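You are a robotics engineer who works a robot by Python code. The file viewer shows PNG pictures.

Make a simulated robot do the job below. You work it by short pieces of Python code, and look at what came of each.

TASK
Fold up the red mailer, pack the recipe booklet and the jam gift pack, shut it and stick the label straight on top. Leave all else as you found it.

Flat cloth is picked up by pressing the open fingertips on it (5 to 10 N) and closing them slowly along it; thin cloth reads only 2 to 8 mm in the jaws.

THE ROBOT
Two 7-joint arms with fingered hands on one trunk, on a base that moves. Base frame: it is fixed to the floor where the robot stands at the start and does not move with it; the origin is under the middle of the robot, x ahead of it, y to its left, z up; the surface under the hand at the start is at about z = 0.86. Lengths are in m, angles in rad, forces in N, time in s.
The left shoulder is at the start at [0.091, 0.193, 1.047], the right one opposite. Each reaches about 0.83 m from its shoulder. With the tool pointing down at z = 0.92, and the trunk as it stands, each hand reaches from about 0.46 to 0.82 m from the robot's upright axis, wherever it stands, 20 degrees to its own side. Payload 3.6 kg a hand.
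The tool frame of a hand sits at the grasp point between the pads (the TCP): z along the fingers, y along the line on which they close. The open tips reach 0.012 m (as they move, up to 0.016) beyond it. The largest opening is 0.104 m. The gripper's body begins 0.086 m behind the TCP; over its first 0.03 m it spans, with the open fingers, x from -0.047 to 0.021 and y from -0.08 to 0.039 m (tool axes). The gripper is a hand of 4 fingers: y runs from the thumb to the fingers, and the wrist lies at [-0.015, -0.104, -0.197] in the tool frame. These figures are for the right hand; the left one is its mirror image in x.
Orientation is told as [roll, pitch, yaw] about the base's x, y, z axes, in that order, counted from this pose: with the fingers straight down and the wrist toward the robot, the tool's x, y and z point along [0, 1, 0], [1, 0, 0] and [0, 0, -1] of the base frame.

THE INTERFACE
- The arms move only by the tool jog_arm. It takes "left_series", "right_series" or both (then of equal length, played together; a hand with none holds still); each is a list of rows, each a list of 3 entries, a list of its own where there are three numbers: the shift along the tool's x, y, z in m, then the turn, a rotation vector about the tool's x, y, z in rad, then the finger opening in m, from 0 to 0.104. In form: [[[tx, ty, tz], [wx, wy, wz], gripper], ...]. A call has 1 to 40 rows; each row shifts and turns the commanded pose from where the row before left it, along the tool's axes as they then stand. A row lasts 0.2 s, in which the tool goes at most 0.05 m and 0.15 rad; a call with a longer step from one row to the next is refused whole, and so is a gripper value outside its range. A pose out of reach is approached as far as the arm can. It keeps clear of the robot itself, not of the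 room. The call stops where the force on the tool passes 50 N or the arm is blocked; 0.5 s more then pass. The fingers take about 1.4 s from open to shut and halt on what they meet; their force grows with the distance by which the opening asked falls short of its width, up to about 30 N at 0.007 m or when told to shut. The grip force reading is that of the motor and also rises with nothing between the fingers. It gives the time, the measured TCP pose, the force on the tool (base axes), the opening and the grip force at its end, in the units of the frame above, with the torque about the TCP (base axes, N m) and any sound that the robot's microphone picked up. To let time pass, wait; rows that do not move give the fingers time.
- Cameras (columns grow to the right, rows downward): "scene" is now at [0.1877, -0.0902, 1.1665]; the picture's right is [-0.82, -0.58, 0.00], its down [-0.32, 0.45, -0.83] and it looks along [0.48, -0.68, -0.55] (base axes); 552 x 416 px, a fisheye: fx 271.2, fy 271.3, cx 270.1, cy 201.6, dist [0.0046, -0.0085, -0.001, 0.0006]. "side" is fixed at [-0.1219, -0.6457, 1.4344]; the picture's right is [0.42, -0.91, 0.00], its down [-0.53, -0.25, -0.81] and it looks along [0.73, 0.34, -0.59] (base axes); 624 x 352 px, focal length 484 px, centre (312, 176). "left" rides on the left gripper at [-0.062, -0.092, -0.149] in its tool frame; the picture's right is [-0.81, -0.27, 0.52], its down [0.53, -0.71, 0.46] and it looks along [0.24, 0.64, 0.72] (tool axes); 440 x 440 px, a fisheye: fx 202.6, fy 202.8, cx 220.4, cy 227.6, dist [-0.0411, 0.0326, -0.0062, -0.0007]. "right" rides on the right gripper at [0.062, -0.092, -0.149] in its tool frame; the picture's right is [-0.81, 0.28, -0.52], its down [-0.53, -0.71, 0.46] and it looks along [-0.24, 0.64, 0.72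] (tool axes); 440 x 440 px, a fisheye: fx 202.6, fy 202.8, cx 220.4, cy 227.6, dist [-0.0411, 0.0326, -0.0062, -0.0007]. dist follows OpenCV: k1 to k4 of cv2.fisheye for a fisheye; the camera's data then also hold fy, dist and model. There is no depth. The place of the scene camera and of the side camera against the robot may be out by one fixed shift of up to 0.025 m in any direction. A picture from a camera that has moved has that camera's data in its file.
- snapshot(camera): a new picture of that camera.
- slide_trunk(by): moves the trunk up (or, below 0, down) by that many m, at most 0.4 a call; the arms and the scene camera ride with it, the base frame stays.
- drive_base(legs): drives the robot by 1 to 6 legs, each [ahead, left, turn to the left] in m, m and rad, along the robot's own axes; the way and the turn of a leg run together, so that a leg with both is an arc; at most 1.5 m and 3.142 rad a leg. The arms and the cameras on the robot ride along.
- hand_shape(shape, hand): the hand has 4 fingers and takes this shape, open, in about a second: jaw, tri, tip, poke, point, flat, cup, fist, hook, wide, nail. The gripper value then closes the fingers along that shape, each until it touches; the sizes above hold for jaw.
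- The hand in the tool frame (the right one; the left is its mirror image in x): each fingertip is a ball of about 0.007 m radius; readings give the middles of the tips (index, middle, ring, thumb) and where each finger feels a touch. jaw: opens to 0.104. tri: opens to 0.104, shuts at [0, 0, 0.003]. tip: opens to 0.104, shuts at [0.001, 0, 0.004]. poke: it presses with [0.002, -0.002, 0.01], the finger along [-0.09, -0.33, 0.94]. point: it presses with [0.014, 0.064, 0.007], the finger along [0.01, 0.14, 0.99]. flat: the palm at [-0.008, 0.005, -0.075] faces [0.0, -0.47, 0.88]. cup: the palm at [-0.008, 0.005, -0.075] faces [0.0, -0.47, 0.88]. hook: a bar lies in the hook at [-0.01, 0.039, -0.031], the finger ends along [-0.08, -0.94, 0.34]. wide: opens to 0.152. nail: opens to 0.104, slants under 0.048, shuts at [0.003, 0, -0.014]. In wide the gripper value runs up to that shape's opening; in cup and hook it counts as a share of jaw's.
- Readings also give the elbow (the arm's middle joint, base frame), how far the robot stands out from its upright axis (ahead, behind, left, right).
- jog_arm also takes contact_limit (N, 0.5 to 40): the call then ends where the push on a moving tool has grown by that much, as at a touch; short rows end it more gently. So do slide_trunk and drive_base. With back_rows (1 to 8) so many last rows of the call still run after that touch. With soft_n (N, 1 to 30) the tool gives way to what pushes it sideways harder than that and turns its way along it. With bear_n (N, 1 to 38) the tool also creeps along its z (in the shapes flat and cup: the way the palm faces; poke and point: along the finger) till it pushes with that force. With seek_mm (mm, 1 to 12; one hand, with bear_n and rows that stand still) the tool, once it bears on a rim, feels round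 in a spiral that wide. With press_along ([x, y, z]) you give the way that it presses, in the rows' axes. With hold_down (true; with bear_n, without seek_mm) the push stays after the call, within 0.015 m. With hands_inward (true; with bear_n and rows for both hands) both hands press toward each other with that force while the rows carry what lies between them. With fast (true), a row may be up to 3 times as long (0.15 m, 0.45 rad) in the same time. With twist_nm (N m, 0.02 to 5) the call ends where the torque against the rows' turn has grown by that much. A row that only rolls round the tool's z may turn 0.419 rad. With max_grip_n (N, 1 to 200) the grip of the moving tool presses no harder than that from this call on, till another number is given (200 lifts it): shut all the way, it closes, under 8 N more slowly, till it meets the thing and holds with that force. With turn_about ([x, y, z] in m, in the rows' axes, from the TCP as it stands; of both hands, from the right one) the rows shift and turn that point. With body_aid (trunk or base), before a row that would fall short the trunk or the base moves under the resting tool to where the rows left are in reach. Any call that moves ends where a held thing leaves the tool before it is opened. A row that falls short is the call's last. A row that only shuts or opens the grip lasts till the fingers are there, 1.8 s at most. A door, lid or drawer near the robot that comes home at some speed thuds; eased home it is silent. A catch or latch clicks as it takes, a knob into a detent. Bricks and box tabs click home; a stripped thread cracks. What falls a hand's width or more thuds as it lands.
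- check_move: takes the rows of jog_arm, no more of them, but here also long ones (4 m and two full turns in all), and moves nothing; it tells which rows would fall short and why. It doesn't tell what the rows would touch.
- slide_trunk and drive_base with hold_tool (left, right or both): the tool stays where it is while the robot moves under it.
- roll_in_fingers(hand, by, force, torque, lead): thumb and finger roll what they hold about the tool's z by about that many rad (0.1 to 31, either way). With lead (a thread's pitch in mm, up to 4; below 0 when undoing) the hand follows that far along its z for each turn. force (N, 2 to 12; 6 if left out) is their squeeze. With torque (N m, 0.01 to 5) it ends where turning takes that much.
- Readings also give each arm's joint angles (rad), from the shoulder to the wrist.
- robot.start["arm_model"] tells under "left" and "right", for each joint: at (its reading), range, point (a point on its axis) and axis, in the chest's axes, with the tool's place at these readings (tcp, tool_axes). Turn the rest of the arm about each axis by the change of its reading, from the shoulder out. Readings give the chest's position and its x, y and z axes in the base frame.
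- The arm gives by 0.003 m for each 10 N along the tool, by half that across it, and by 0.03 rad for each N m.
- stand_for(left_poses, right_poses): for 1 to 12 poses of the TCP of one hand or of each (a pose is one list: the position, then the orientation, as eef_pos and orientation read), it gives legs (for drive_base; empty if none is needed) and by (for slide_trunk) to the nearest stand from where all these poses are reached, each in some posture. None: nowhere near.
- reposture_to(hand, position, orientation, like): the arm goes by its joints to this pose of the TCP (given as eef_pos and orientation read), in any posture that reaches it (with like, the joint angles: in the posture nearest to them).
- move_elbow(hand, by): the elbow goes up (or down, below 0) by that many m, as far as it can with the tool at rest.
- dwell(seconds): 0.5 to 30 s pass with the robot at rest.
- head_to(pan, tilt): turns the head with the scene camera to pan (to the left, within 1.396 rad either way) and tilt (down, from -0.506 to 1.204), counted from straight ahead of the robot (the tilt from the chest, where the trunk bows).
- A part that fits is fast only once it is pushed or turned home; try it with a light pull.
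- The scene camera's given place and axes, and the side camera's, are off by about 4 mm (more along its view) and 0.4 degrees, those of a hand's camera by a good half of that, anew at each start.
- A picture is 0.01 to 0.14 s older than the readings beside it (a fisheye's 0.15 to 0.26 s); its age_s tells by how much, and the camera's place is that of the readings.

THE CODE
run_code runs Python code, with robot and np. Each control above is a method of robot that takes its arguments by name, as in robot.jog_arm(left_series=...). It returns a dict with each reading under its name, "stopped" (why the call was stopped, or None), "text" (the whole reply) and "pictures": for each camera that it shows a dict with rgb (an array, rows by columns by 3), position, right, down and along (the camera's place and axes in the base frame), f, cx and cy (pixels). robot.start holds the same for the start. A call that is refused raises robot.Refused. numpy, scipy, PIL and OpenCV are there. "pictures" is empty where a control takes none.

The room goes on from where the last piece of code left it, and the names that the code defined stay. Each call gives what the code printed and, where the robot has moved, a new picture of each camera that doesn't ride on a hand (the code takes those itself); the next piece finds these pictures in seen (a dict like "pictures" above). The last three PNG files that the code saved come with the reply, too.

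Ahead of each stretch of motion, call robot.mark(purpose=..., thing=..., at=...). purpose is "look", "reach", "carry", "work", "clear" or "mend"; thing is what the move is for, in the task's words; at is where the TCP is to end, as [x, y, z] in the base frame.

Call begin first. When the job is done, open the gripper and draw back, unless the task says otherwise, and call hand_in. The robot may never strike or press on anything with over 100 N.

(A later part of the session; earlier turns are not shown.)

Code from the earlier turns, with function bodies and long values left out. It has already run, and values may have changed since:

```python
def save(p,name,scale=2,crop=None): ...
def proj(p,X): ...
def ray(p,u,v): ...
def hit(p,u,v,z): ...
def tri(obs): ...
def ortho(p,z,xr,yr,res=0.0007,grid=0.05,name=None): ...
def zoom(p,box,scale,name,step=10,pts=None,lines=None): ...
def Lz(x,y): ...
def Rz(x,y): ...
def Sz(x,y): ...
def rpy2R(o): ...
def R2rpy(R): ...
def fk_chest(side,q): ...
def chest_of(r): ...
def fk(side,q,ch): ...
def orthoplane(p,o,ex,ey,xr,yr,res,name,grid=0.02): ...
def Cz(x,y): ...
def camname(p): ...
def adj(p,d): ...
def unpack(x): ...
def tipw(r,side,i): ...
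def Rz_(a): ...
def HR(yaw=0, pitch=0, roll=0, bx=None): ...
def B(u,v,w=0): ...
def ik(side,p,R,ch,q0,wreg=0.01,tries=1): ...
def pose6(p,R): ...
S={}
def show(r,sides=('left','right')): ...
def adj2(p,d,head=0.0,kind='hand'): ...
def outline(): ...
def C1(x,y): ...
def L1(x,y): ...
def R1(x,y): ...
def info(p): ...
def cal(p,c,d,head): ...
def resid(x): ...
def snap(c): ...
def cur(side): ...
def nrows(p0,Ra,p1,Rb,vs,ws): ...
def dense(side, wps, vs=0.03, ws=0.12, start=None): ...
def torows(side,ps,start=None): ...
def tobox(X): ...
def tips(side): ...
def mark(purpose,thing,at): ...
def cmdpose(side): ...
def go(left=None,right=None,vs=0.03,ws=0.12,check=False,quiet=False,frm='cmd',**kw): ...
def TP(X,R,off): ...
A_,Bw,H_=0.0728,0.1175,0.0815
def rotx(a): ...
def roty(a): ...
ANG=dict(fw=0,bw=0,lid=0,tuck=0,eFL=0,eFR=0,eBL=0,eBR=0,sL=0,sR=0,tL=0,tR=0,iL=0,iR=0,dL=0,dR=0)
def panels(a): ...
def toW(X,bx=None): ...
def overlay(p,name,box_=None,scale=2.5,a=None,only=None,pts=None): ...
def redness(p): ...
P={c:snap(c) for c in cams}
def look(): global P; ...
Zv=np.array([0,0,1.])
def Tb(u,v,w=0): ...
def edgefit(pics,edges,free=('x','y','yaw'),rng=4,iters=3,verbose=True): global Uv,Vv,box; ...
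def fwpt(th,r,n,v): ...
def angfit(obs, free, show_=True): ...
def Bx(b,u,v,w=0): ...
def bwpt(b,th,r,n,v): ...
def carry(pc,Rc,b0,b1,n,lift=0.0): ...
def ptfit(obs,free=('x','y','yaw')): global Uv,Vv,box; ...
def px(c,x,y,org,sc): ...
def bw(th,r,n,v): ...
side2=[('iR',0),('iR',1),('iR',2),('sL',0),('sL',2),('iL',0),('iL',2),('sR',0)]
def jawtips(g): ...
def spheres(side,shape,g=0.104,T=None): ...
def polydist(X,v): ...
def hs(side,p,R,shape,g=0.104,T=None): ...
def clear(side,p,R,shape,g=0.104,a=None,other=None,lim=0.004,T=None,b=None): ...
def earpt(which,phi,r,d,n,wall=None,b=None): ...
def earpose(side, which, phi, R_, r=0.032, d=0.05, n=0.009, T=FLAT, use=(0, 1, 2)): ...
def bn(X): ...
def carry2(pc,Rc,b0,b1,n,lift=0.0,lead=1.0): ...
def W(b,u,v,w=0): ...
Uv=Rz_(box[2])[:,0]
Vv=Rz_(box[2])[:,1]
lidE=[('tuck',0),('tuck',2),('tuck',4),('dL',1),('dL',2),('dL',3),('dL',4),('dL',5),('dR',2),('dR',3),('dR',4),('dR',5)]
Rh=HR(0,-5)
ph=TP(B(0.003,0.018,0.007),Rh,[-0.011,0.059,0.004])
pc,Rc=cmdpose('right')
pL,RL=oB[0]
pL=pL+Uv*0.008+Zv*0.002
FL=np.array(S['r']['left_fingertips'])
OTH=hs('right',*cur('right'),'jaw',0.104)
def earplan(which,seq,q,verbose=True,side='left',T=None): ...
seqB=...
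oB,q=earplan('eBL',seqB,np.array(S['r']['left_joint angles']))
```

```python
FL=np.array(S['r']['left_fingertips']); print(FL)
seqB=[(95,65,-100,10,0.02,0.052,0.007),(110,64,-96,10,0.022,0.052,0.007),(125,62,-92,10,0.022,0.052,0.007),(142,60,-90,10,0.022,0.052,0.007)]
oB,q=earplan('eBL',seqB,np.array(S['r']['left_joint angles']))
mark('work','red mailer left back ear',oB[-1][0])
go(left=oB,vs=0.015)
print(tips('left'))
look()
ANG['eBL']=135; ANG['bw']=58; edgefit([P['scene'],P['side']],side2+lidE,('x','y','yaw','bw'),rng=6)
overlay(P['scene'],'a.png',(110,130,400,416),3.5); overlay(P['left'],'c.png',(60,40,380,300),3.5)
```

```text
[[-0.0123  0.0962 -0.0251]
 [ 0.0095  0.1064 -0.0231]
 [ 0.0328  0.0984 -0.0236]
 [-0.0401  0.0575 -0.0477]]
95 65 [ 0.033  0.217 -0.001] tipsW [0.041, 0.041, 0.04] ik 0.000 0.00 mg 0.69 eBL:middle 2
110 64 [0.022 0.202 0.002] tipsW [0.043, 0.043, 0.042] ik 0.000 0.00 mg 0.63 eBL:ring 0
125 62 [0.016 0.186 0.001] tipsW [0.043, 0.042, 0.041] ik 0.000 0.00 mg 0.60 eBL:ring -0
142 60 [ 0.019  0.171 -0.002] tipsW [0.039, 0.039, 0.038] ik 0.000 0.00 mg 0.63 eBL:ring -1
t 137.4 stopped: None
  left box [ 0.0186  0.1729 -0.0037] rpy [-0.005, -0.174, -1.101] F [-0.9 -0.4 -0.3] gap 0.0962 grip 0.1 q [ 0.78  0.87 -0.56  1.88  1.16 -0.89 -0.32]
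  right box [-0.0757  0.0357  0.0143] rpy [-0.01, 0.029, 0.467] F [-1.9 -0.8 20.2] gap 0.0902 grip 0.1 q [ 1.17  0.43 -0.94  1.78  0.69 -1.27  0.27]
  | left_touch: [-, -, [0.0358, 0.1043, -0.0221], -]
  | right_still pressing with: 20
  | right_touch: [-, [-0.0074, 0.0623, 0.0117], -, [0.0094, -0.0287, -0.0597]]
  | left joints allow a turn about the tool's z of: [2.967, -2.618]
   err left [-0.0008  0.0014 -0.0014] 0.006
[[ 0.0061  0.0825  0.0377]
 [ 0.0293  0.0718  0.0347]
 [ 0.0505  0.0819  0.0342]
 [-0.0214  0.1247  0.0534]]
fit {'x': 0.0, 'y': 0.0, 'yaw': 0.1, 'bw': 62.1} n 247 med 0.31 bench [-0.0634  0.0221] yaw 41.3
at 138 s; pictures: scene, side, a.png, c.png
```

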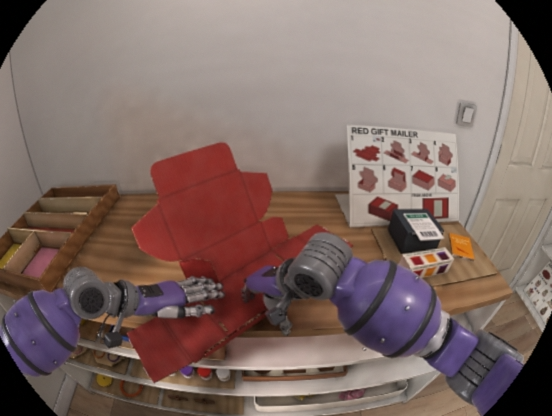

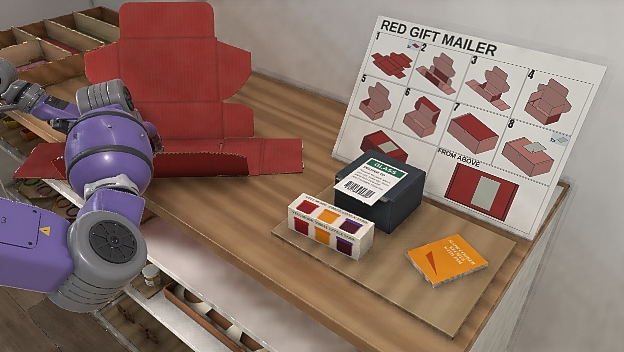

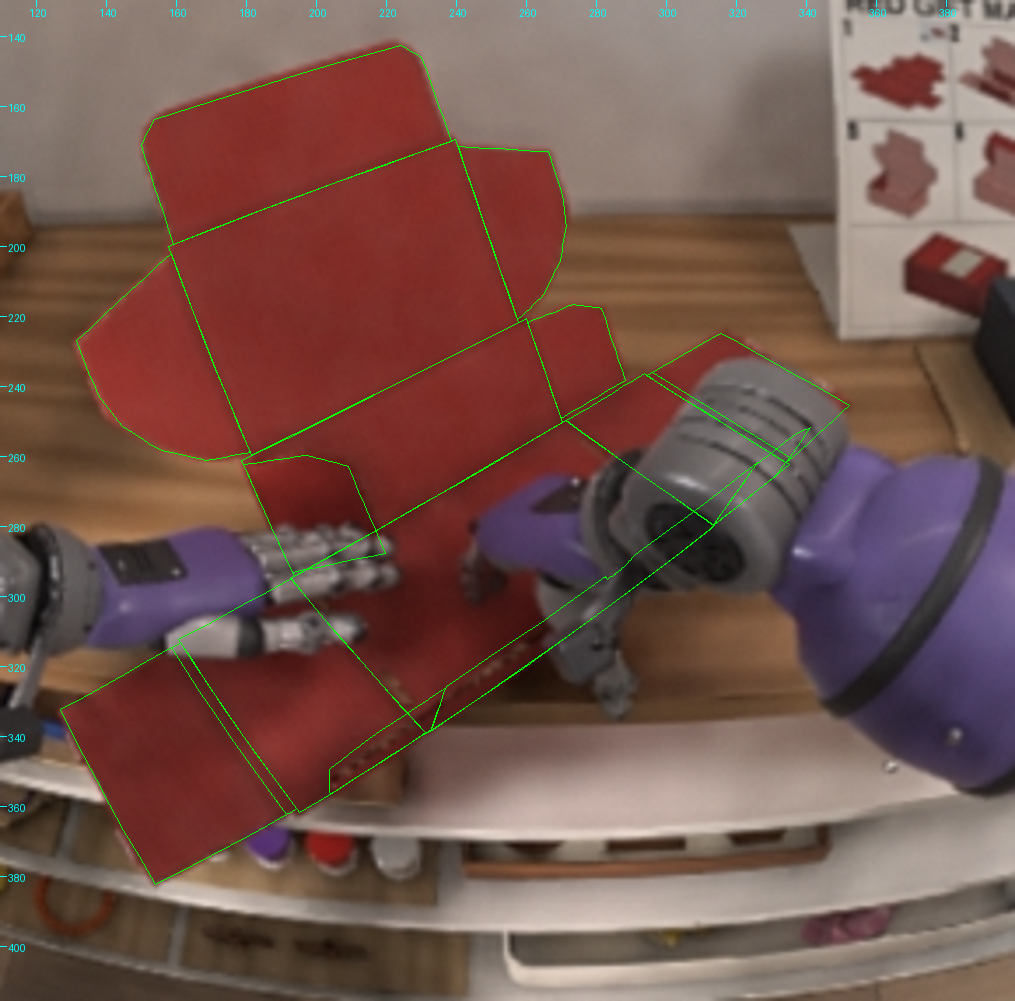

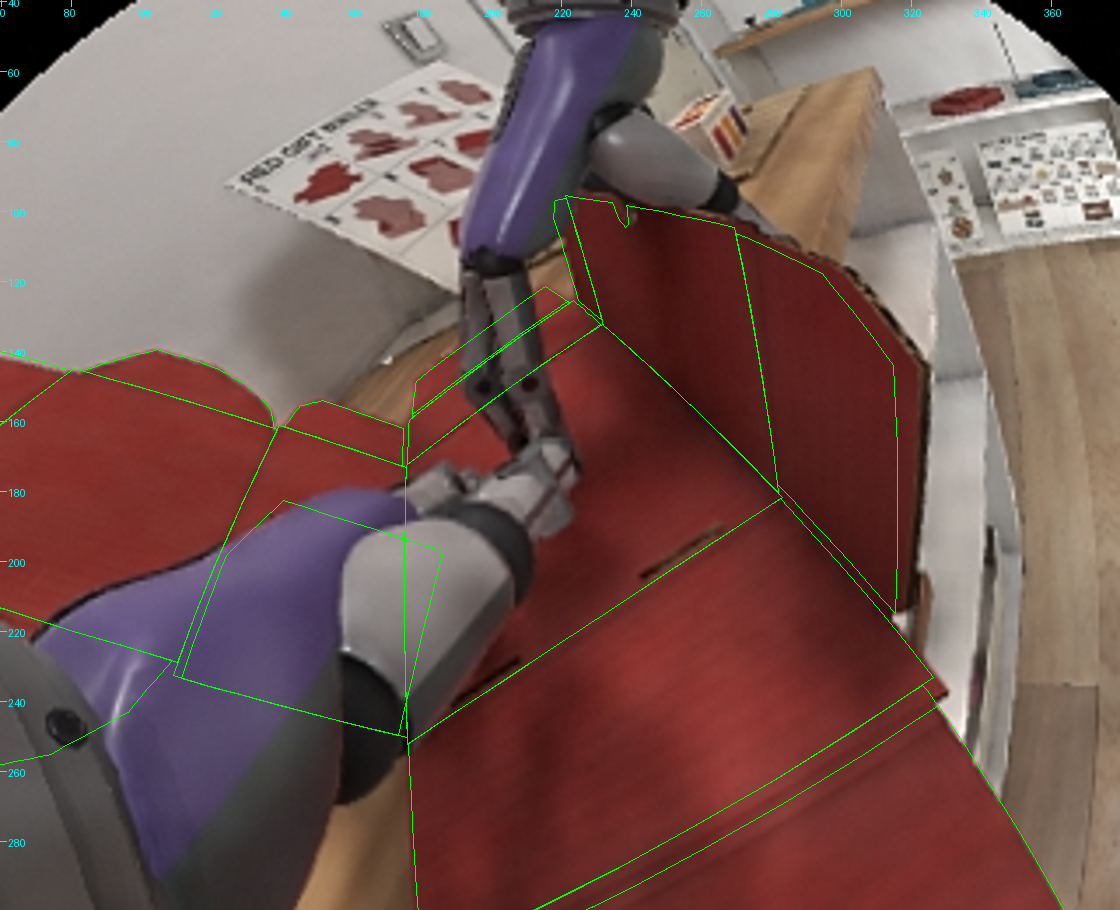

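```python
ANG['fw']=68; ANG['bw']=63
q=np.array(S['r']['left_joint angles'])
o1,q=earplan('eBL',[(152,60,-89,10,0.024,0.052,0.007)],q)
ANG['eBL']=72; ANG['bw']=66
seqF=[(-8,68,-80,15,0.024,0.052,0.012),(10,70,-80,15,0.022,0.053,0.007),(28,74,-81,15,0.022,0.053,0.007),(48,75,-84,15,0.022,0.053,0.007),(68,72,-88,15,0.022,0.053,0.007),(88,69,-92,15,0.023,0.053,0.007),(108,68,-97,15,0.025,0.052,0.007),(126,68,-100,15,0.027,0.052,0.007),(140,68,-101,15,0.028,0.052,0.007),(150,68,-101,15,0.028,0.052,0.007)]
oF,q=earplan('eFL',seqF,q)
way=[(B(0.0,0.23,-0.002),HR(-89,10),0.104),(B(-0.03,0.29,-0.008),HR(-88,12),0.104),(B(-0.085,0.312,-0.018),HR(-85,14),0.104),(B(-0.135,0.305,-0.024),HR(-82,15),0.104),(oF[0][0]+Vv*0.02-Uv*0.004,oF[0][1],0.104),oF[0]]
def sweepcheck(side,wps,shape,start=None,a=None,other=None,T=None,lim=0.004,vs=0.012):
    D=dense(side,wps,vs,0.06,start or cur(side)); q=np.array(S['r'][side+'_joint angles'])
    for i,(p_,R_,g_) in enumerate(D):
        s=clear(side,p_,R_,shape,g_,a=a,other=other,T=T,lim=lim)
        if s: print(i,tobox(p_).round(3),s)
sweepcheck('left',way,'flat',start=o1[0][:2],other=OTH)
go(left=o1+way+oF[1:],check=True,vs=0.025)
```

```text
152 60 [ 0.024  0.165 -0.004] tipsW [0.037, 0.037, 0.036] ik 0.000 0.00 mg 0.65 eBL:ring -1
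-8 68 [-0.147  0.246 -0.033] tipsW [0.016, 0.017, 0.015] ik 0.000 0.00 mg 0.08 eFL:ring 1
10 70 [-0.126  0.25  -0.027] tipsW [0.022, 0.023, 0.021] ik 0.000 0.00 mg 0.10 eFL:ring 1
28 74 [-0.107  0.248 -0.022] tipsW [0.027, 0.028, 0.026] ik 0.000 0.00 mg 0.13 eFL:ring 1
48 75 [-0.084  0.243 -0.018] tipsW [0.031, 0.031, 0.03] ik 0.000 0.00 mg 0.20 eFL:ring 1
68 72 [-0.06   0.233 -0.014] tipsW [0.035, 0.036, 0.034] ik 0.000 0.00 mg 0.29 eFL:ring 0
88 69 [-0.041  0.22  -0.009] tipsW [0.04, 0.041, 0.039] ik 0.000 0.00 mg 0.39 eFL:middle 2
108 68 [-0.029  0.201 -0.007] tipsW [0.042, 0.043, 0.041] ik 0.000 0.00 mg 0.49 eFL:middle 1
126 68 [-0.023  0.18  -0.007] tipsW [0.042, 0.043, 0.041] ik 0.000 0.00 mg 0.57 eFL:middle -1
140 68 [-0.023  0.166 -0.008] tipsW [0.041, 0.041, 0.04] ik 0.000 0.00 mg 0.61 eFL:index -1; HAND:middle-index 18
150 68 [-0.026  0.157 -0.011] tipsW [0.038, 0.039, 0.037] ik 0.000 0.00 mg 0.62 eFL:index -2; HAND:ring-index 10
0 [ 0.02   0.175 -0.004] eBL:ringP -10
1 [ 0.016  0.186 -0.003] eBL:middle -7
2 [ 0.012  0.197 -0.003] eBL:ring -6
3 [ 0.008  0.208 -0.003] eBL:ring -7
4 [ 0.004  0.219 -0.002] eBL:ring -8
5 [ 0.     0.23  -0.002] eBL:middle -4
6 [-0.005  0.24  -0.003] eBL:middle 4
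26 rows: every row is in reach
left
at 141 s; pictures: scene, side
```

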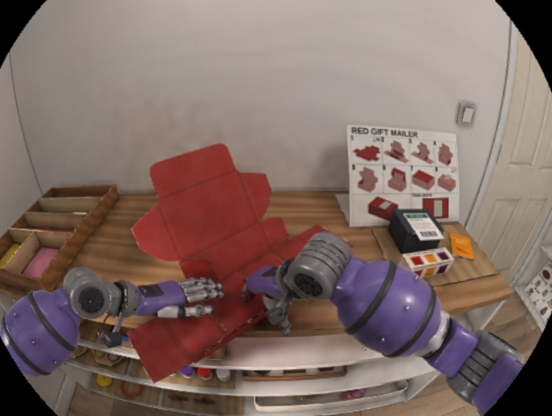

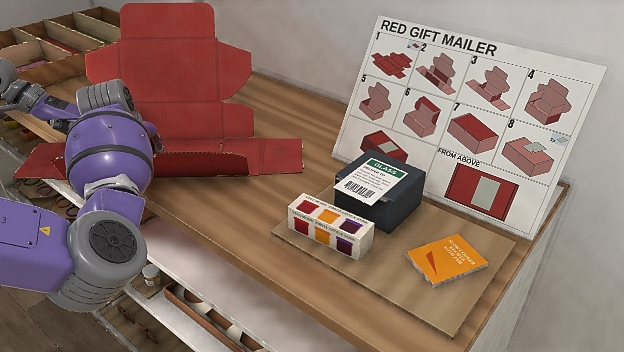

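```python
mark('work','red mailer left back ear',o1[0][0])
go(left=o1,vs=0.015,quiet=True); print(S['r']['left_wrist_force'],tips('left'))
mark('reach','red mailer left front ear',way[-1][0])
go(left=way,vs=0.03)
print(tips('left'))
look()
edgefit([P['scene'],P['side']],side2+lidE,('x','y','yaw','bw'),rng=6)
overlay(P['scene'],'a.png',(110,130,400,416),3.5); overlay(P['left'],'c.png',(40,40,360,300),3.5)
```

```text
err left [-0.0025  0.0013 -0.0007] 0.017
[0.3, 0.5, -0.1] [[ 0.0124  0.0749  0.0362]
 [ 0.0359  0.0649  0.033 ]
 [ 0.0577  0.0752  0.0351]
 [-0.0164  0.116   0.0523]]
t 146.3 stopped: None
  left box [-0.1447  0.2462 -0.035 ] rpy [0.006, -0.261, -0.923] F [0.2 0.4 0.1] gap 0.0962 grip 0.2 q [-0.04  0.74 -0.31  2.42  0.39 -0.76  0.08]
  right box [-0.0765  0.0349  0.0127] rpy [-0.01, 0.029, 0.467] F [ 0.   0.7 19.9] gap 0.0909 grip 0.0 q [ 1.17  0.43 -0.94  1.77  0.7  -1.27  0.27]
  | right_still pressing with: 20
  | right_touch: [-, [-0.0079, 0.0621, 0.0108], -, [0.0093, -0.0289, -0.0608]]
  | left joints allow a turn about the tool's z of: [4.887, -0.698]
   err left [ 0.0025 -0.0001 -0.0018] 0.006
[[-0.142   0.1589  0.014 ]
 [-0.1177  0.1516  0.0118]
 [-0.0972  0.1658  0.0138]
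 [-0.177   0.1966  0.0257]]
fit {'x': 0.0, 'y': -0.1, 'yaw': 0.1, 'bw': 57.2} n 245 med 0.35 bench [-0.0634  0.022 ] yaw 41.4
at 147 s; pictures: scene, side, a.png, c.png
```

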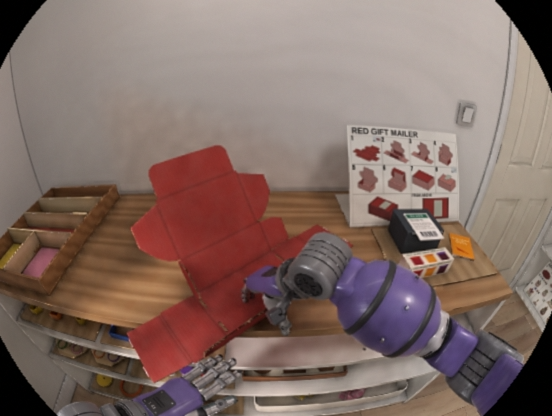

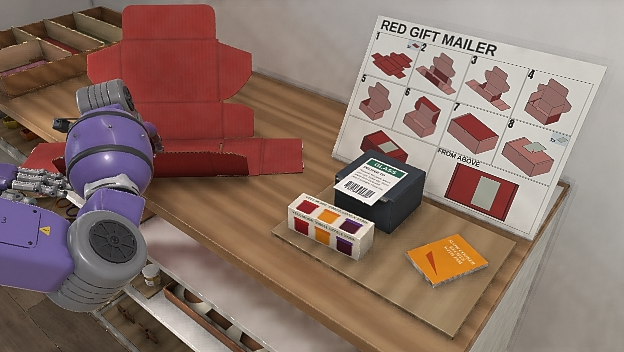

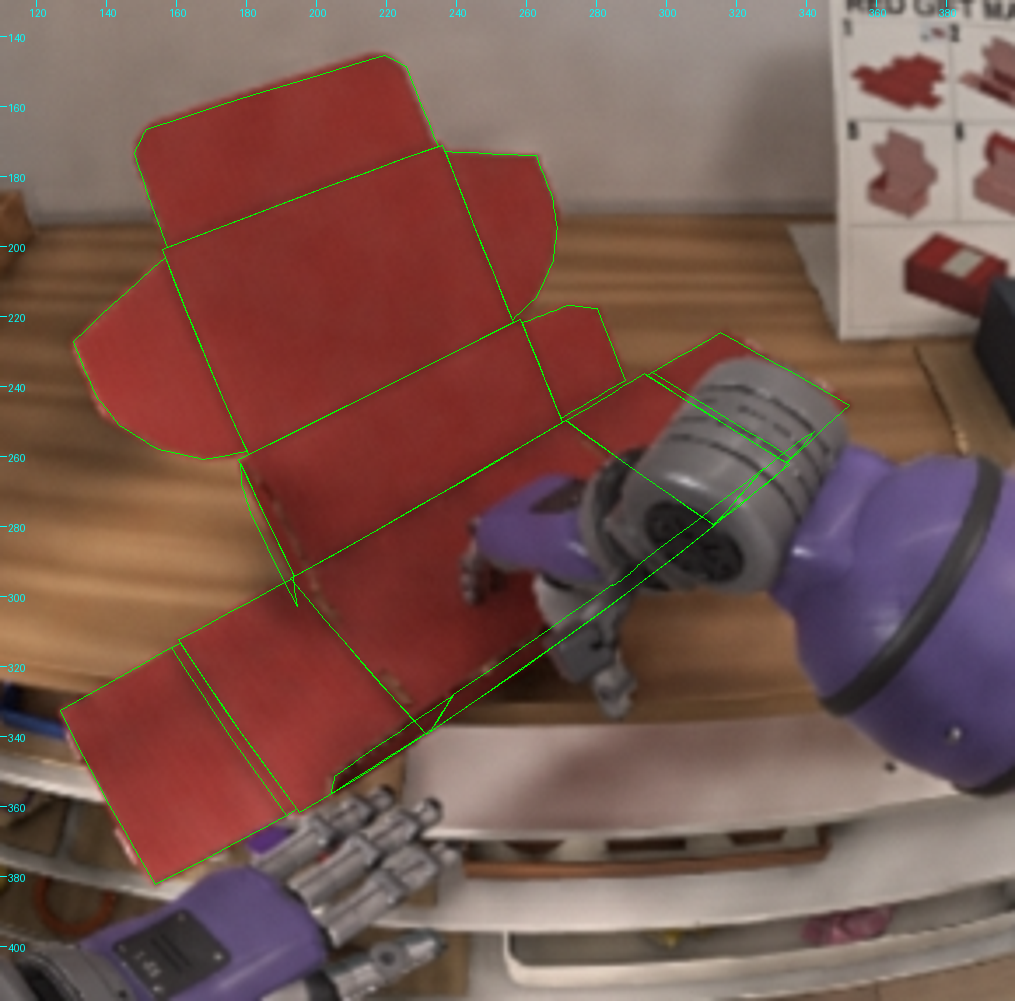

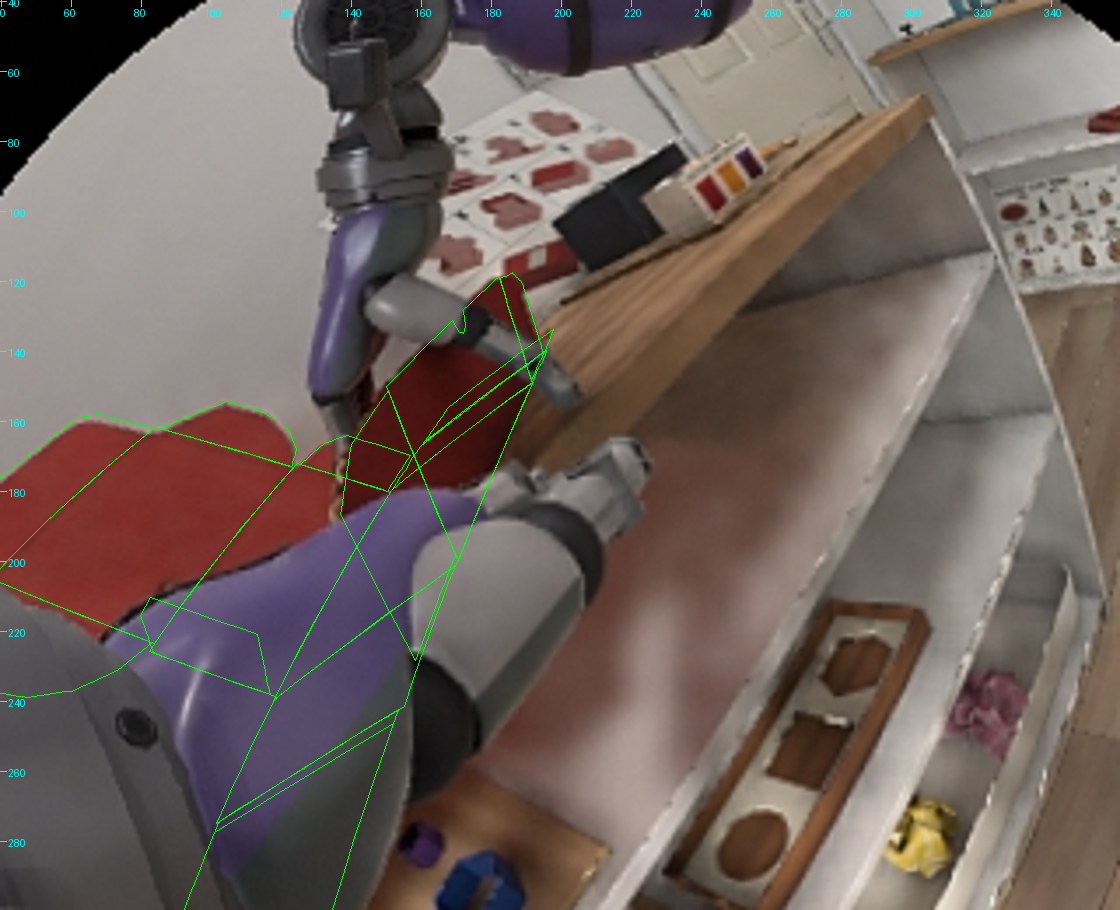

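```python
ANG['eBL']=88
FL=np.array(S['r']['left_fingertips']); print(FL)
seqF=[(10,70,-80,15,0.023,0.053,0.007),(28,74,-81,15,0.023,0.053,0.007),(48,74,-84,15,0.023,0.053,0.007),(68,71,-88,15,0.023,0.053,0.007),(88,68,-92,15,0.024,0.053,0.007),(108,68,-97,15,0.026,0.052,0.007),(126,68,-100,15,0.028,0.052,0.007),(140,68,-101,15,0.028,0.052,0.007),(149,68,-101,15,0.028,0.052,0.007)]
oF,q=earplan('eFL',seqF,np.array(S['r']['left_joint angles']))
mark('work','red mailer left front ear',oF[-1][0])
go(left=oF,vs=0.018)
print(tips('left'))
look(); ANG['eFL']=140
edgefit([P['scene'],P['side']],side2+lidE,('x','y','yaw','bw'),rng=6)
overlay(P['scene'],'a.png',(110,130,400,416),3.5); overlay(P['left'],'c.png',(40,40,360,300),3.5)
```

```text
[[-0.0123  0.0962 -0.0251]
 [ 0.0103  0.1066 -0.0199]
 [ 0.033   0.097  -0.0244]
 [-0.0401  0.0575 -0.0477]]
10 70 [-0.126  0.248 -0.026] tipsW [0.023, 0.02, 0.022] ik 0.000 0.00 mg 0.10 eFL:ring 0
28 74 [-0.107  0.247 -0.021] tipsW [0.028, 0.025, 0.027] ik 0.000 0.00 mg 0.13 eFL:ring 0
48 74 [-0.083  0.242 -0.017] tipsW [0.032, 0.03, 0.032] ik 0.000 0.00 mg 0.20 eFL:ring -0
68 71 [-0.058  0.235 -0.011] tipsW [0.038, 0.036, 0.038] ik 0.000 0.00 mg 0.29 eFL:ring 1
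88 68 [-0.041  0.221 -0.005] tipsW [0.044, 0.042, 0.044] ik 0.000 0.00 mg 0.37 eFL:middle 3
108 68 [-0.031  0.203 -0.004] tipsW [0.046, 0.043, 0.045] ik 0.000 0.00 mg 0.47 eFL:middle 2
126 68 [-0.025  0.182 -0.004] tipsW [0.045, 0.043, 0.044] ik 0.000 0.00 mg 0.55 eFL:middle 1
140 68 [-0.024  0.167 -0.008] tipsW [0.041, 0.039, 0.041] ik 0.000 0.00 mg 0.60 eFL:index -1; HAND:ring-index 19
149 68 [-0.026  0.159 -0.01 ] tipsW [0.039, 0.037, 0.038] ik 0.000 0.00 mg 0.61 eFL:index -2; HAND:ring-index 11
t 151.3 stopped: None
  left box [-0.0261  0.1588 -0.009 ] rpy [-0.006, -0.263, -1.285] F [0.5 0.8 0.3] gap 0.0962 grip 0.1 q [ 0.75  0.85 -0.6   1.89  1.31 -0.82 -0.55]
  right box [-0.0765  0.035   0.0126] rpy [-0.01, 0.029, 0.467] F [-1.3 -0.7 20. ] gap 0.0941 grip 0.1 q [ 1.17  0.43 -0.94  1.78  0.69 -1.27  0.27]
  | left_touch: [[-0.0156, 0.1042, -0.0227], -, -, -]
  | right_still pressing with: 20
  | right_touch: [-, [-0.0083, 0.062, 0.0111], -, -]
  | left joints allow a turn about the tool's z of: [2.967, -2.618]
   err left [0.0003 0.0001 0.0012] 0.006
[[-0.0542  0.0763  0.0403]
 [-0.0334  0.0622  0.038 ]
 [-0.0108  0.0661  0.0399]
 [-0.0732  0.124   0.0522]]
fit {'x': 0.0, 'y': -0.1, 'yaw': 0.0, 'bw': 57.2} n 239 med 0.35 bench [-0.0633  0.0219] yaw 41.4
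at 152 s; pictures: scene, side, a.png, c.png
```

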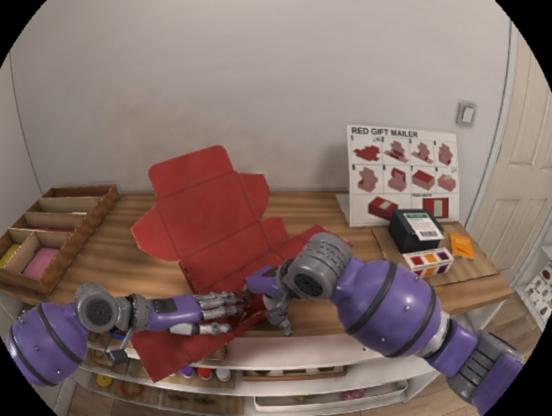

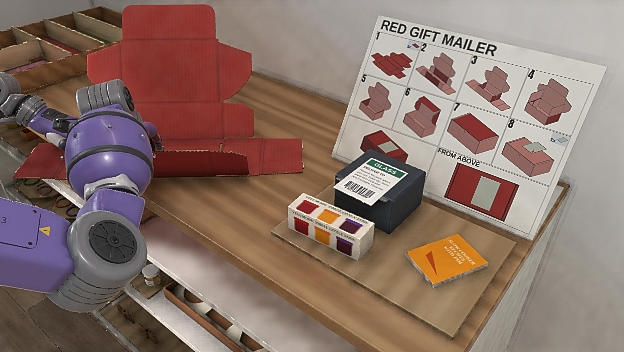

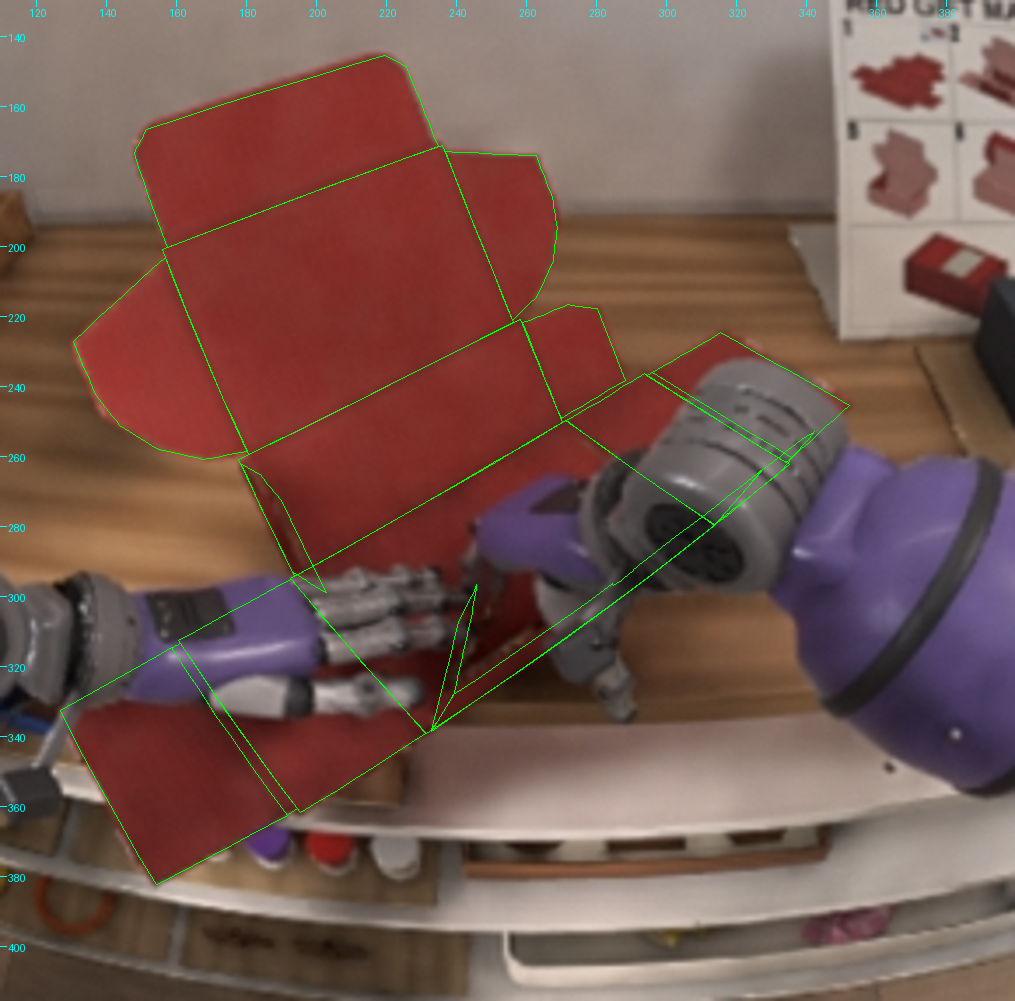

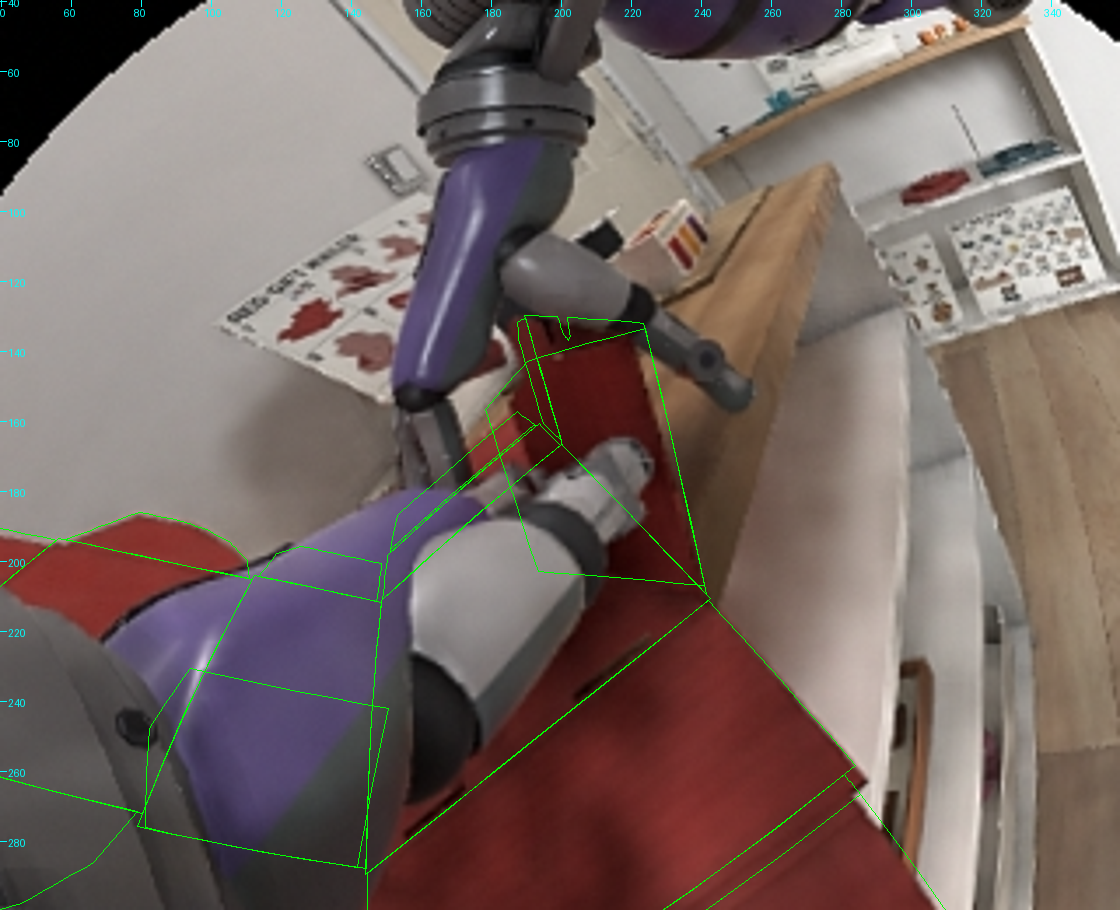

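```python
ANG['eFL']=85; ANG['fw']=70
FL=np.array(S['r']['left_fingertips'])
def wallpose(th,r_,v_,R_,n_=0.008):
    return TP(bw(th,r_,n_,v_),R_,FL[0])
print(tobox(bw(57,0.04,0.01,0.1)))
for yaw,pit in ((-112,10),(-120,15),(-125,20),(-130,20)):
    R_=HR(yaw,pit); print(yaw,pit)
    for th,n_ in ((57,0.014),(70,0.008),(90,0.008)):
        p_=wallpose(th,0.04,0.1,R_,n_); q,e,ea,mg,_=ik('left',p_,R_,chest_of(S['r']),np.array([0.96,0.86,-0.5,1.28,1.74,-1.26,-1.29]))
        print('  ',th,tobox(p_).round(3),round(e,3),round(mg,2),clear('left',p_,R_,'flat',a={'bw':th}))
```

```text
[0.10297227 0.1        0.02810043]
-112 10
   57 [ 0.152  0.179 -0.016] 0.0 0.72 bw:index 4; eBL:index 4
   70 [ 0.139  0.179 -0.007] 0.0 0.74 bw:index 3; eBL:index 3
   90 [ 0.126  0.179 -0.001] 0.0 0.76 bw:index 2
-120 15
   57 [ 0.16   0.169 -0.023] 0.0 0.38 
   70 [ 0.148  0.169 -0.014] 0.0 0.59 
   90 [ 0.135  0.169 -0.009] 0.0 0.62 bw:index 2
-125 20
   57 [ 0.163  0.16  -0.031] 0.011 0.17 
   70 [ 0.151  0.16  -0.022] 0.005 0.17 
   90 [ 0.138  0.16  -0.016] 0.0 0.36 bw:index 1
-130 20
   57 [ 0.168  0.155 -0.031] 0.019 0.16 
   70 [ 0.156  0.155 -0.022] 0.013 0.17 
   90 [ 0.143  0.155 -0.016] 0.007 0.17 bw:index 1
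at 152 s; pictures: none, as the robot has not moved
```

```python
def earpoly(th):
    t=np.radians(th); er=np.array([np.cos(t),np.sin(t)]); en=np.array([-np.sin(t),np.cos(t)])
    return np.array([np.array([A_,0])+r*er+d*en for r,d in [(0.003,0.067),(0.0635,0.067),(0.0765,0.043),(0.08,0)]])
def restW(u,th,rad=0.008):
    Pn=earpoly(th); pts=np.vstack([np.linspace(Pn[i],Pn[i+1],60) for i in range(3)]); m=abs(pts[:,0]-u)<rad
    return (pts[m,1]+np.sqrt(rad**2-(pts[m,0]-u)**2)).max() if m.any() else 0
Rd=HR(-90,20); way=[]
for th,slip in ((57,0),(64,0.001),(72,0.002),(80,0.003),(87,0.004),(92,0.005)):
    Pn=earpoly(th); u0=Pn[2,0]-0.002-slip
    Ws=[restW(u0+du,th) for du in (-0.022,0,0.022)]; w0=max(Ws)-0.003
    p_=TP(B(u0,0.091,w0),Rd,FL[1]); way.append((p_,Rd,0.104))
    print(th,round(u0,3),np.round(Ws,3),[tobox(p_+Rd@t).round(3).tolist() for t in FL],clear('left',p_,Rd,'flat',a={'bw':th},other=OTH,T=FL))
pc,Rc=cmdpose('left')
pre=[(B(-0.02,0.225,0.0),HR(-96,17),0.104),(way[0][0]+Vv*0.036+Zv*0.004-Uv*0.03,Rd,0.104),(way[0][0]+Vv*0.008+Zv*0.012,Rd,0.104)]
sweepcheck('left',pre+way[:1],'flat',other=OTH,T=FL)
go(left=pre+way,check=True)
```

```text
57 0.076 [0.098 0.096 0.086] [[0.053, 0.101, 0.096], [0.076, 0.091, 0.095], [0.098, 0.099, 0.096], [0.026, 0.145, 0.104]] 
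64 0.065 [0.095 0.095 0.089] [[0.042, 0.101, 0.094], [0.065, 0.091, 0.092], [0.086, 0.099, 0.094], [0.014, 0.145, 0.102]] 
72 0.052 [0.089 0.093 0.09 ] [[0.028, 0.101, 0.092], [0.052, 0.091, 0.09], [0.073, 0.099, 0.092], [0.001, 0.145, 0.1]] 
80 0.039 [0.082 0.09  0.089] [[0.016, 0.101, 0.088], [0.039, 0.091, 0.087], [0.06, 0.099, 0.088], [-0.012, 0.145, 0.096]] 
87 0.028 [0.074 0.085 0.087] [[0.005, 0.101, 0.085], [0.028, 0.091, 0.084], [0.049, 0.099, 0.085], [-0.023, 0.145, 0.093]] 
92 0.02 [0.067 0.08  0.085] [[-0.003, 0.101, 0.083], [0.02, 0.091, 0.082], [0.042, 0.099, 0.083], [-0.031, 0.145, 0.091]] 
0 [-0.025  0.17  -0.008] eFL:index -10; HAND:middle-index 19
1 [-0.024  0.181 -0.006] eFL:index -9
2 [-0.023  0.192 -0.004] eFL:index -8
3 [-0.022  0.203 -0.003] eFL:middle -7
4 [-0.021  0.214 -0.002] eFL:middle -7
5 [-0.02   0.225  0.   ] eFL:middle 1
12 [0.043 0.212 0.045] eBL:middle 3
14 rows: every row is in reach
left
at 155 s; pictures: scene, side
```

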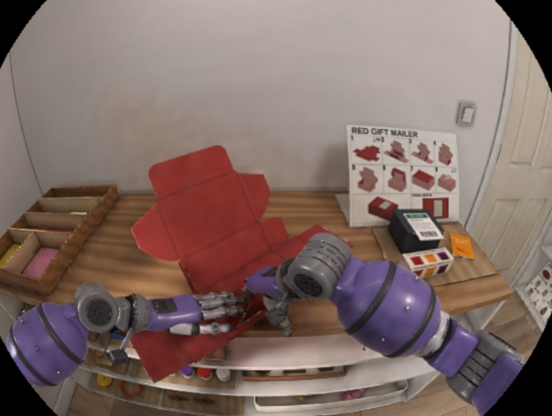

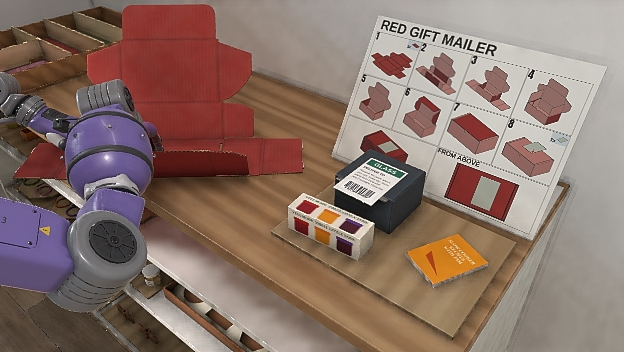

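```python
Rd=HR(-90,33); way=[]
for th,slip in ((57,0),(64,0.001),(72,0.002),(80,0.003),(87,0.004),(92,0.005)):
    Pn=earpoly(th); u0=Pn[2,0]-0.002-slip
    Ws=[restW(u0+du,th) for du in (-0.022,0,0.022)]; w0=max(Ws)-0.004
    p_=TP(B(u0,0.094,w0),Rd,FL[1]); way.append((p_,Rd,0.104,1))
    print(th,clear('left',p_,Rd,'flat',a={'bw':th},other=OTH,T=FL))
pre=[(B(-0.02,0.228,-0.004),HR(-96,19),0.104),(way[0][0]+Vv*0.038+Zv*0.006-Uv*0.03,Rd,0.104),(way[0][0]+Vv*0.008+Zv*0.014,Rd,0.104)]
sweepcheck('left',pre+way[:1],'flat',other=OTH,T=FL)
mark('work','red mailer back wall',way[-1][0])
go(left=pre+way+[way[-1]])
print(tips('left'))
look(); ANG['bw']=85
edgefit([P['scene'],P['side']],side2+lidE,('x','y','yaw','bw'),rng=8)
overlay(P['scene'],'a.png',(110,130,400,416),3.5); overlay(P['left'],'c.png',(40,40,360,300),3.5)
```

```text
57 eBL:middle -0
64 eBL:middle -1
72 eBL:middle -1
80 eBL:middle -1
87 eBL:middle 0
92 eBL:ring 1
0 [-0.025  0.17  -0.008] eFL:index -9; HAND:middle-index 19
1 [-0.024  0.182 -0.007] eFL:index -7
2 [-0.023  0.193 -0.006] eFL:index -5
3 [-0.022  0.205 -0.006] eFL:middle -4
4 [-0.021  0.216 -0.005] eFL:middle -7
16 [0.066 0.171 0.019] eBL:middle -0
t 159.5 stopped: None
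  left box [0.0089 0.1727 0.008 ] rpy [0.01, -0.571, -1.101] F [0.1 0.  1.4] gap 0.0001 grip 0.0 q [ 0.48  0.91 -0.43  1.88  1.65 -0.43 -0.89]
  right box [-0.0764  0.0352  0.013 ] rpy [-0.01, 0.028, 0.467] F [-0.1 -0.4 19.6] gap 0.093 grip 0.0 q [ 1.16  0.43 -0.94  1.77  0.69 -1.27  0.27]
  | left_touch: [-, -, [0.0317, 0.083, -0.0317], -]
  | right_still pressing with: 20
  | right_touch: [-, [-0.0081, 0.0618, 0.012], -, -]
  | left joints allow a turn about the tool's z of: [4.363, 0.0]
   err left [-0.0005  0.0016  0.0016] 0.01
[[-0.0037  0.1048  0.0799]
 [ 0.0191  0.0952  0.0821]
 [ 0.0418  0.1038  0.0841]
 [-0.0318  0.1501  0.0789]]
fit {'x': -0.5, 'y': 0.4, 'yaw': -0.2, 'bw': 85.6} n 240 med 0.44 bench [-0.0639  0.0222] yaw 41.3
at 160 s; pictures: scene, side, a.png, c.png
```

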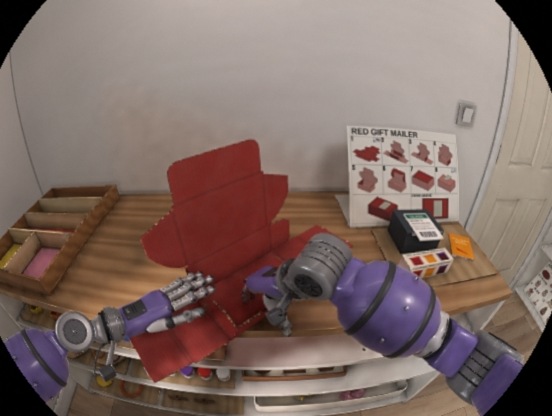

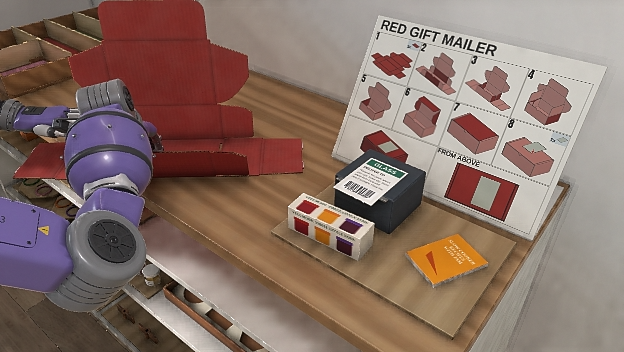

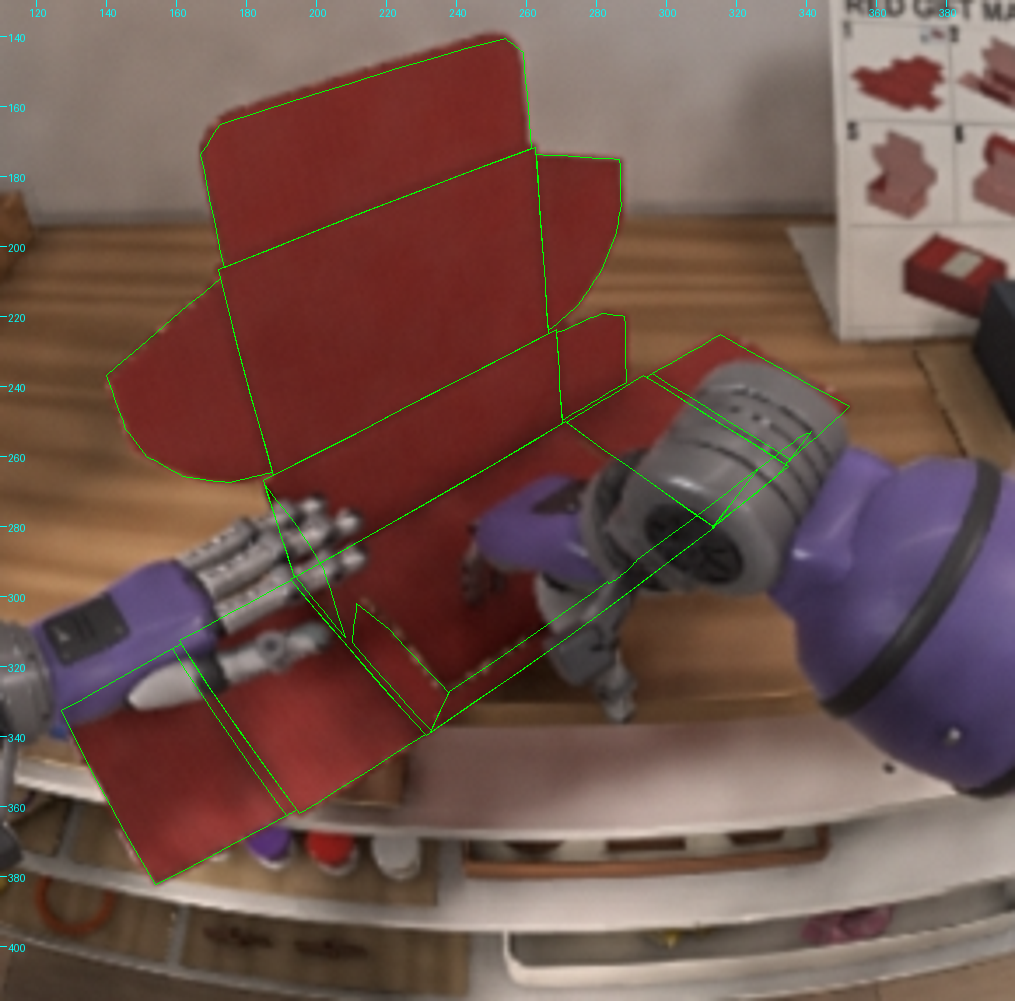

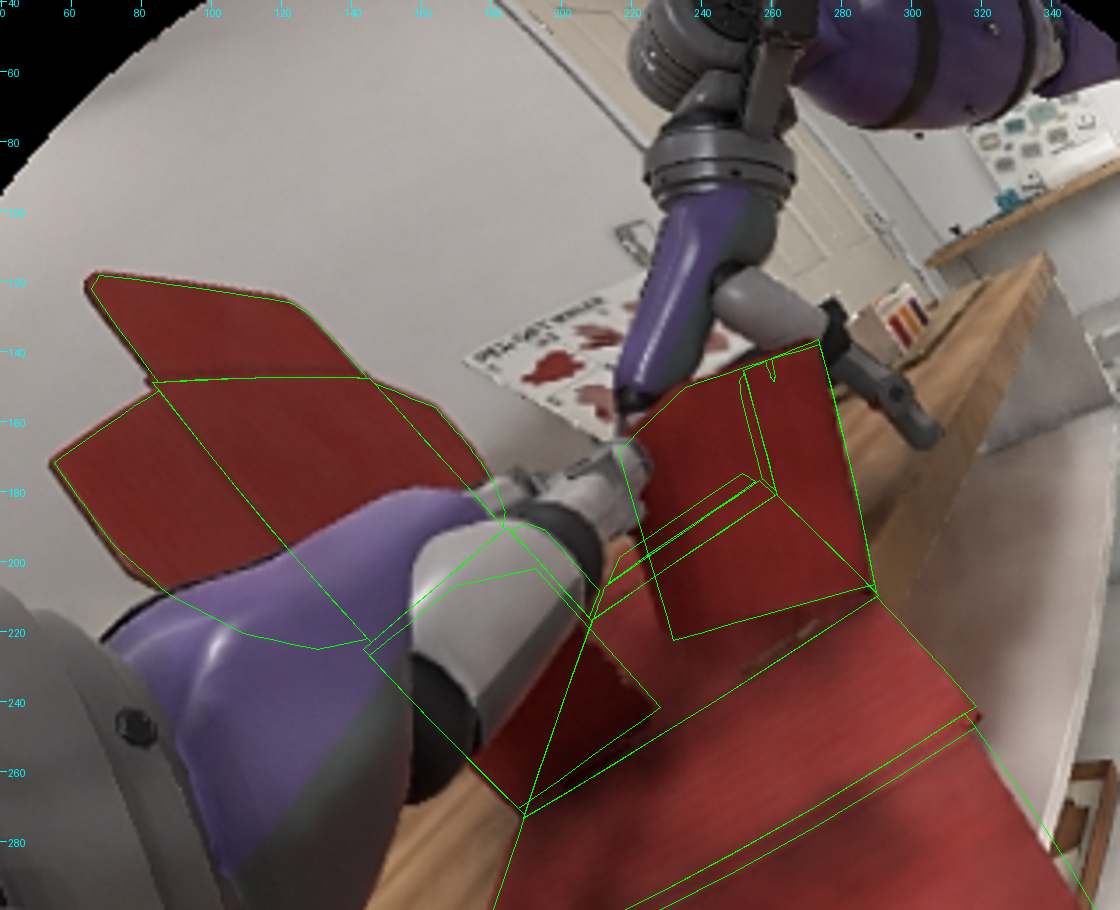

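```python
pl,Rl=cmdpose('left'); pr,Rr=cmdpose('right'); print(tobox(pl),tobox(pr))
Rh=HR(0,-5); ph=B(-0.055,-0.06,0.016)
mark('reach','red mailer base',ph)
go(left=[(pl-Zv*0.005-Uv*0.004,Rl,0.104,2)],right=[(pr,Rr,0.104,1),(B(-0.078,0.03,0.023),Rh,0.104,2),(B(-0.077,-0.05,0.023),Rh,0.104,4),(ph+Zv*0.004,Rh,0.104,3)])
mark('work','hold the red mailer down',ph)
go(right=[(ph,Rh,0.104,2),(ph,Rh,0.104,3)],bear_n=18,press_along=list(Rh.T@-Zv),hold_down=True)
print(tips('right'))
look(); ANG['bw']=90; ANG['fw']=86
edgefit([P['scene'],P['side']],side2+lidE,('x','y','yaw','bw'),rng=8)
overlay(P['scene'],'a.png',(110,130,400,416),3.5); overlay(P['left'],'c.png',(40,40,360,300),3.5);overlay(P['right'],'b.png',(40,40,400,340),3)
```

```text
[0.00852975 0.1708328  0.00584536] [-0.08088864  0.03343584  0.00112367]
t 167.3 stopped: None
  left box [0.0064 0.1703 0.0039] rpy [0.016, -0.575, -1.105] F [-0.9  0.1  3.3] gap 0.0001 grip 0.0 q [ 0.48  0.9  -0.43  1.88  1.65 -0.43 -0.91]
  right box [-0.0574 -0.0585  0.0204] rpy [-0.001, 0.082, 0.467] F [-1.2 -0.1  1. ] gap 0.093 grip 0.1 q [ 1.3   0.41 -0.87  1.43  0.89 -1.23 -0.01]
  | left_touch: [-, -, [0.0323, 0.0834, -0.0361], -]
  | right_touch: [-, -, -, [0.0043, -0.0341, -0.0538]]
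  | left joints allow a turn about the tool's z of: [4.363, 0.0]
  | right joints allow a turn about the tool's z of: [2.269, -1.047]
   err left [ 0.0019 -0.0005  0.0031] 0.015
   err right [-0.0024  0.0015  0.0004] 0.008
t 169.6 stopped: None
  left box [0.0057 0.1709 0.0026] rpy [0.007, -0.574, -1.097] F [1.4 0.3 1.3] gap 0.0959 grip 0.1 q [ 0.48  0.9  -0.43  1.87  1.65 -0.43 -0.9 ]
  right box [-0.054  -0.0604  0.0148] rpy [-0.007, 0.051, 0.472] F [-5.8 -0.3 18.6] gap 0.0924 grip 0.1 q [ 1.28  0.42 -0.87  1.43  0.88 -1.18 -0.03]
  | left_mean force: [1.09, 0.62, 1.14]
  | left_touch: [[-0.0174, 0.085, -0.0333], -, [0.0345, 0.0783, -0.0336], -]
  | right_mean force: [-5.62, -3.07, 18.12]
  | right_still pressing with: 18
  | right_touch: [-, [-0.0085, 0.0604, 0.0112], -, [0.0071, -0.0319, -0.0604]]
  | right joints allow a turn about the tool's z of: [2.269, -1.047]
   err right [ 0.001  -0.0004 -0.0012] 0.037
[[ 0.0042 -0.0542  0.0098]
 [ 0.0028 -0.0717  0.0074]
 [ 0.0062 -0.0876  0.0123]
 [-0.1119 -0.061   0.0171]]
fit {'x': 17.0, 'y': 7.4, 'yaw': 0.9, 'bw': 83.8} n 258 med 0.44 bench [-0.0493  0.0335] yaw 41.8
at 170 s; pictures: scene, side, a.png, c.png, b.png
```

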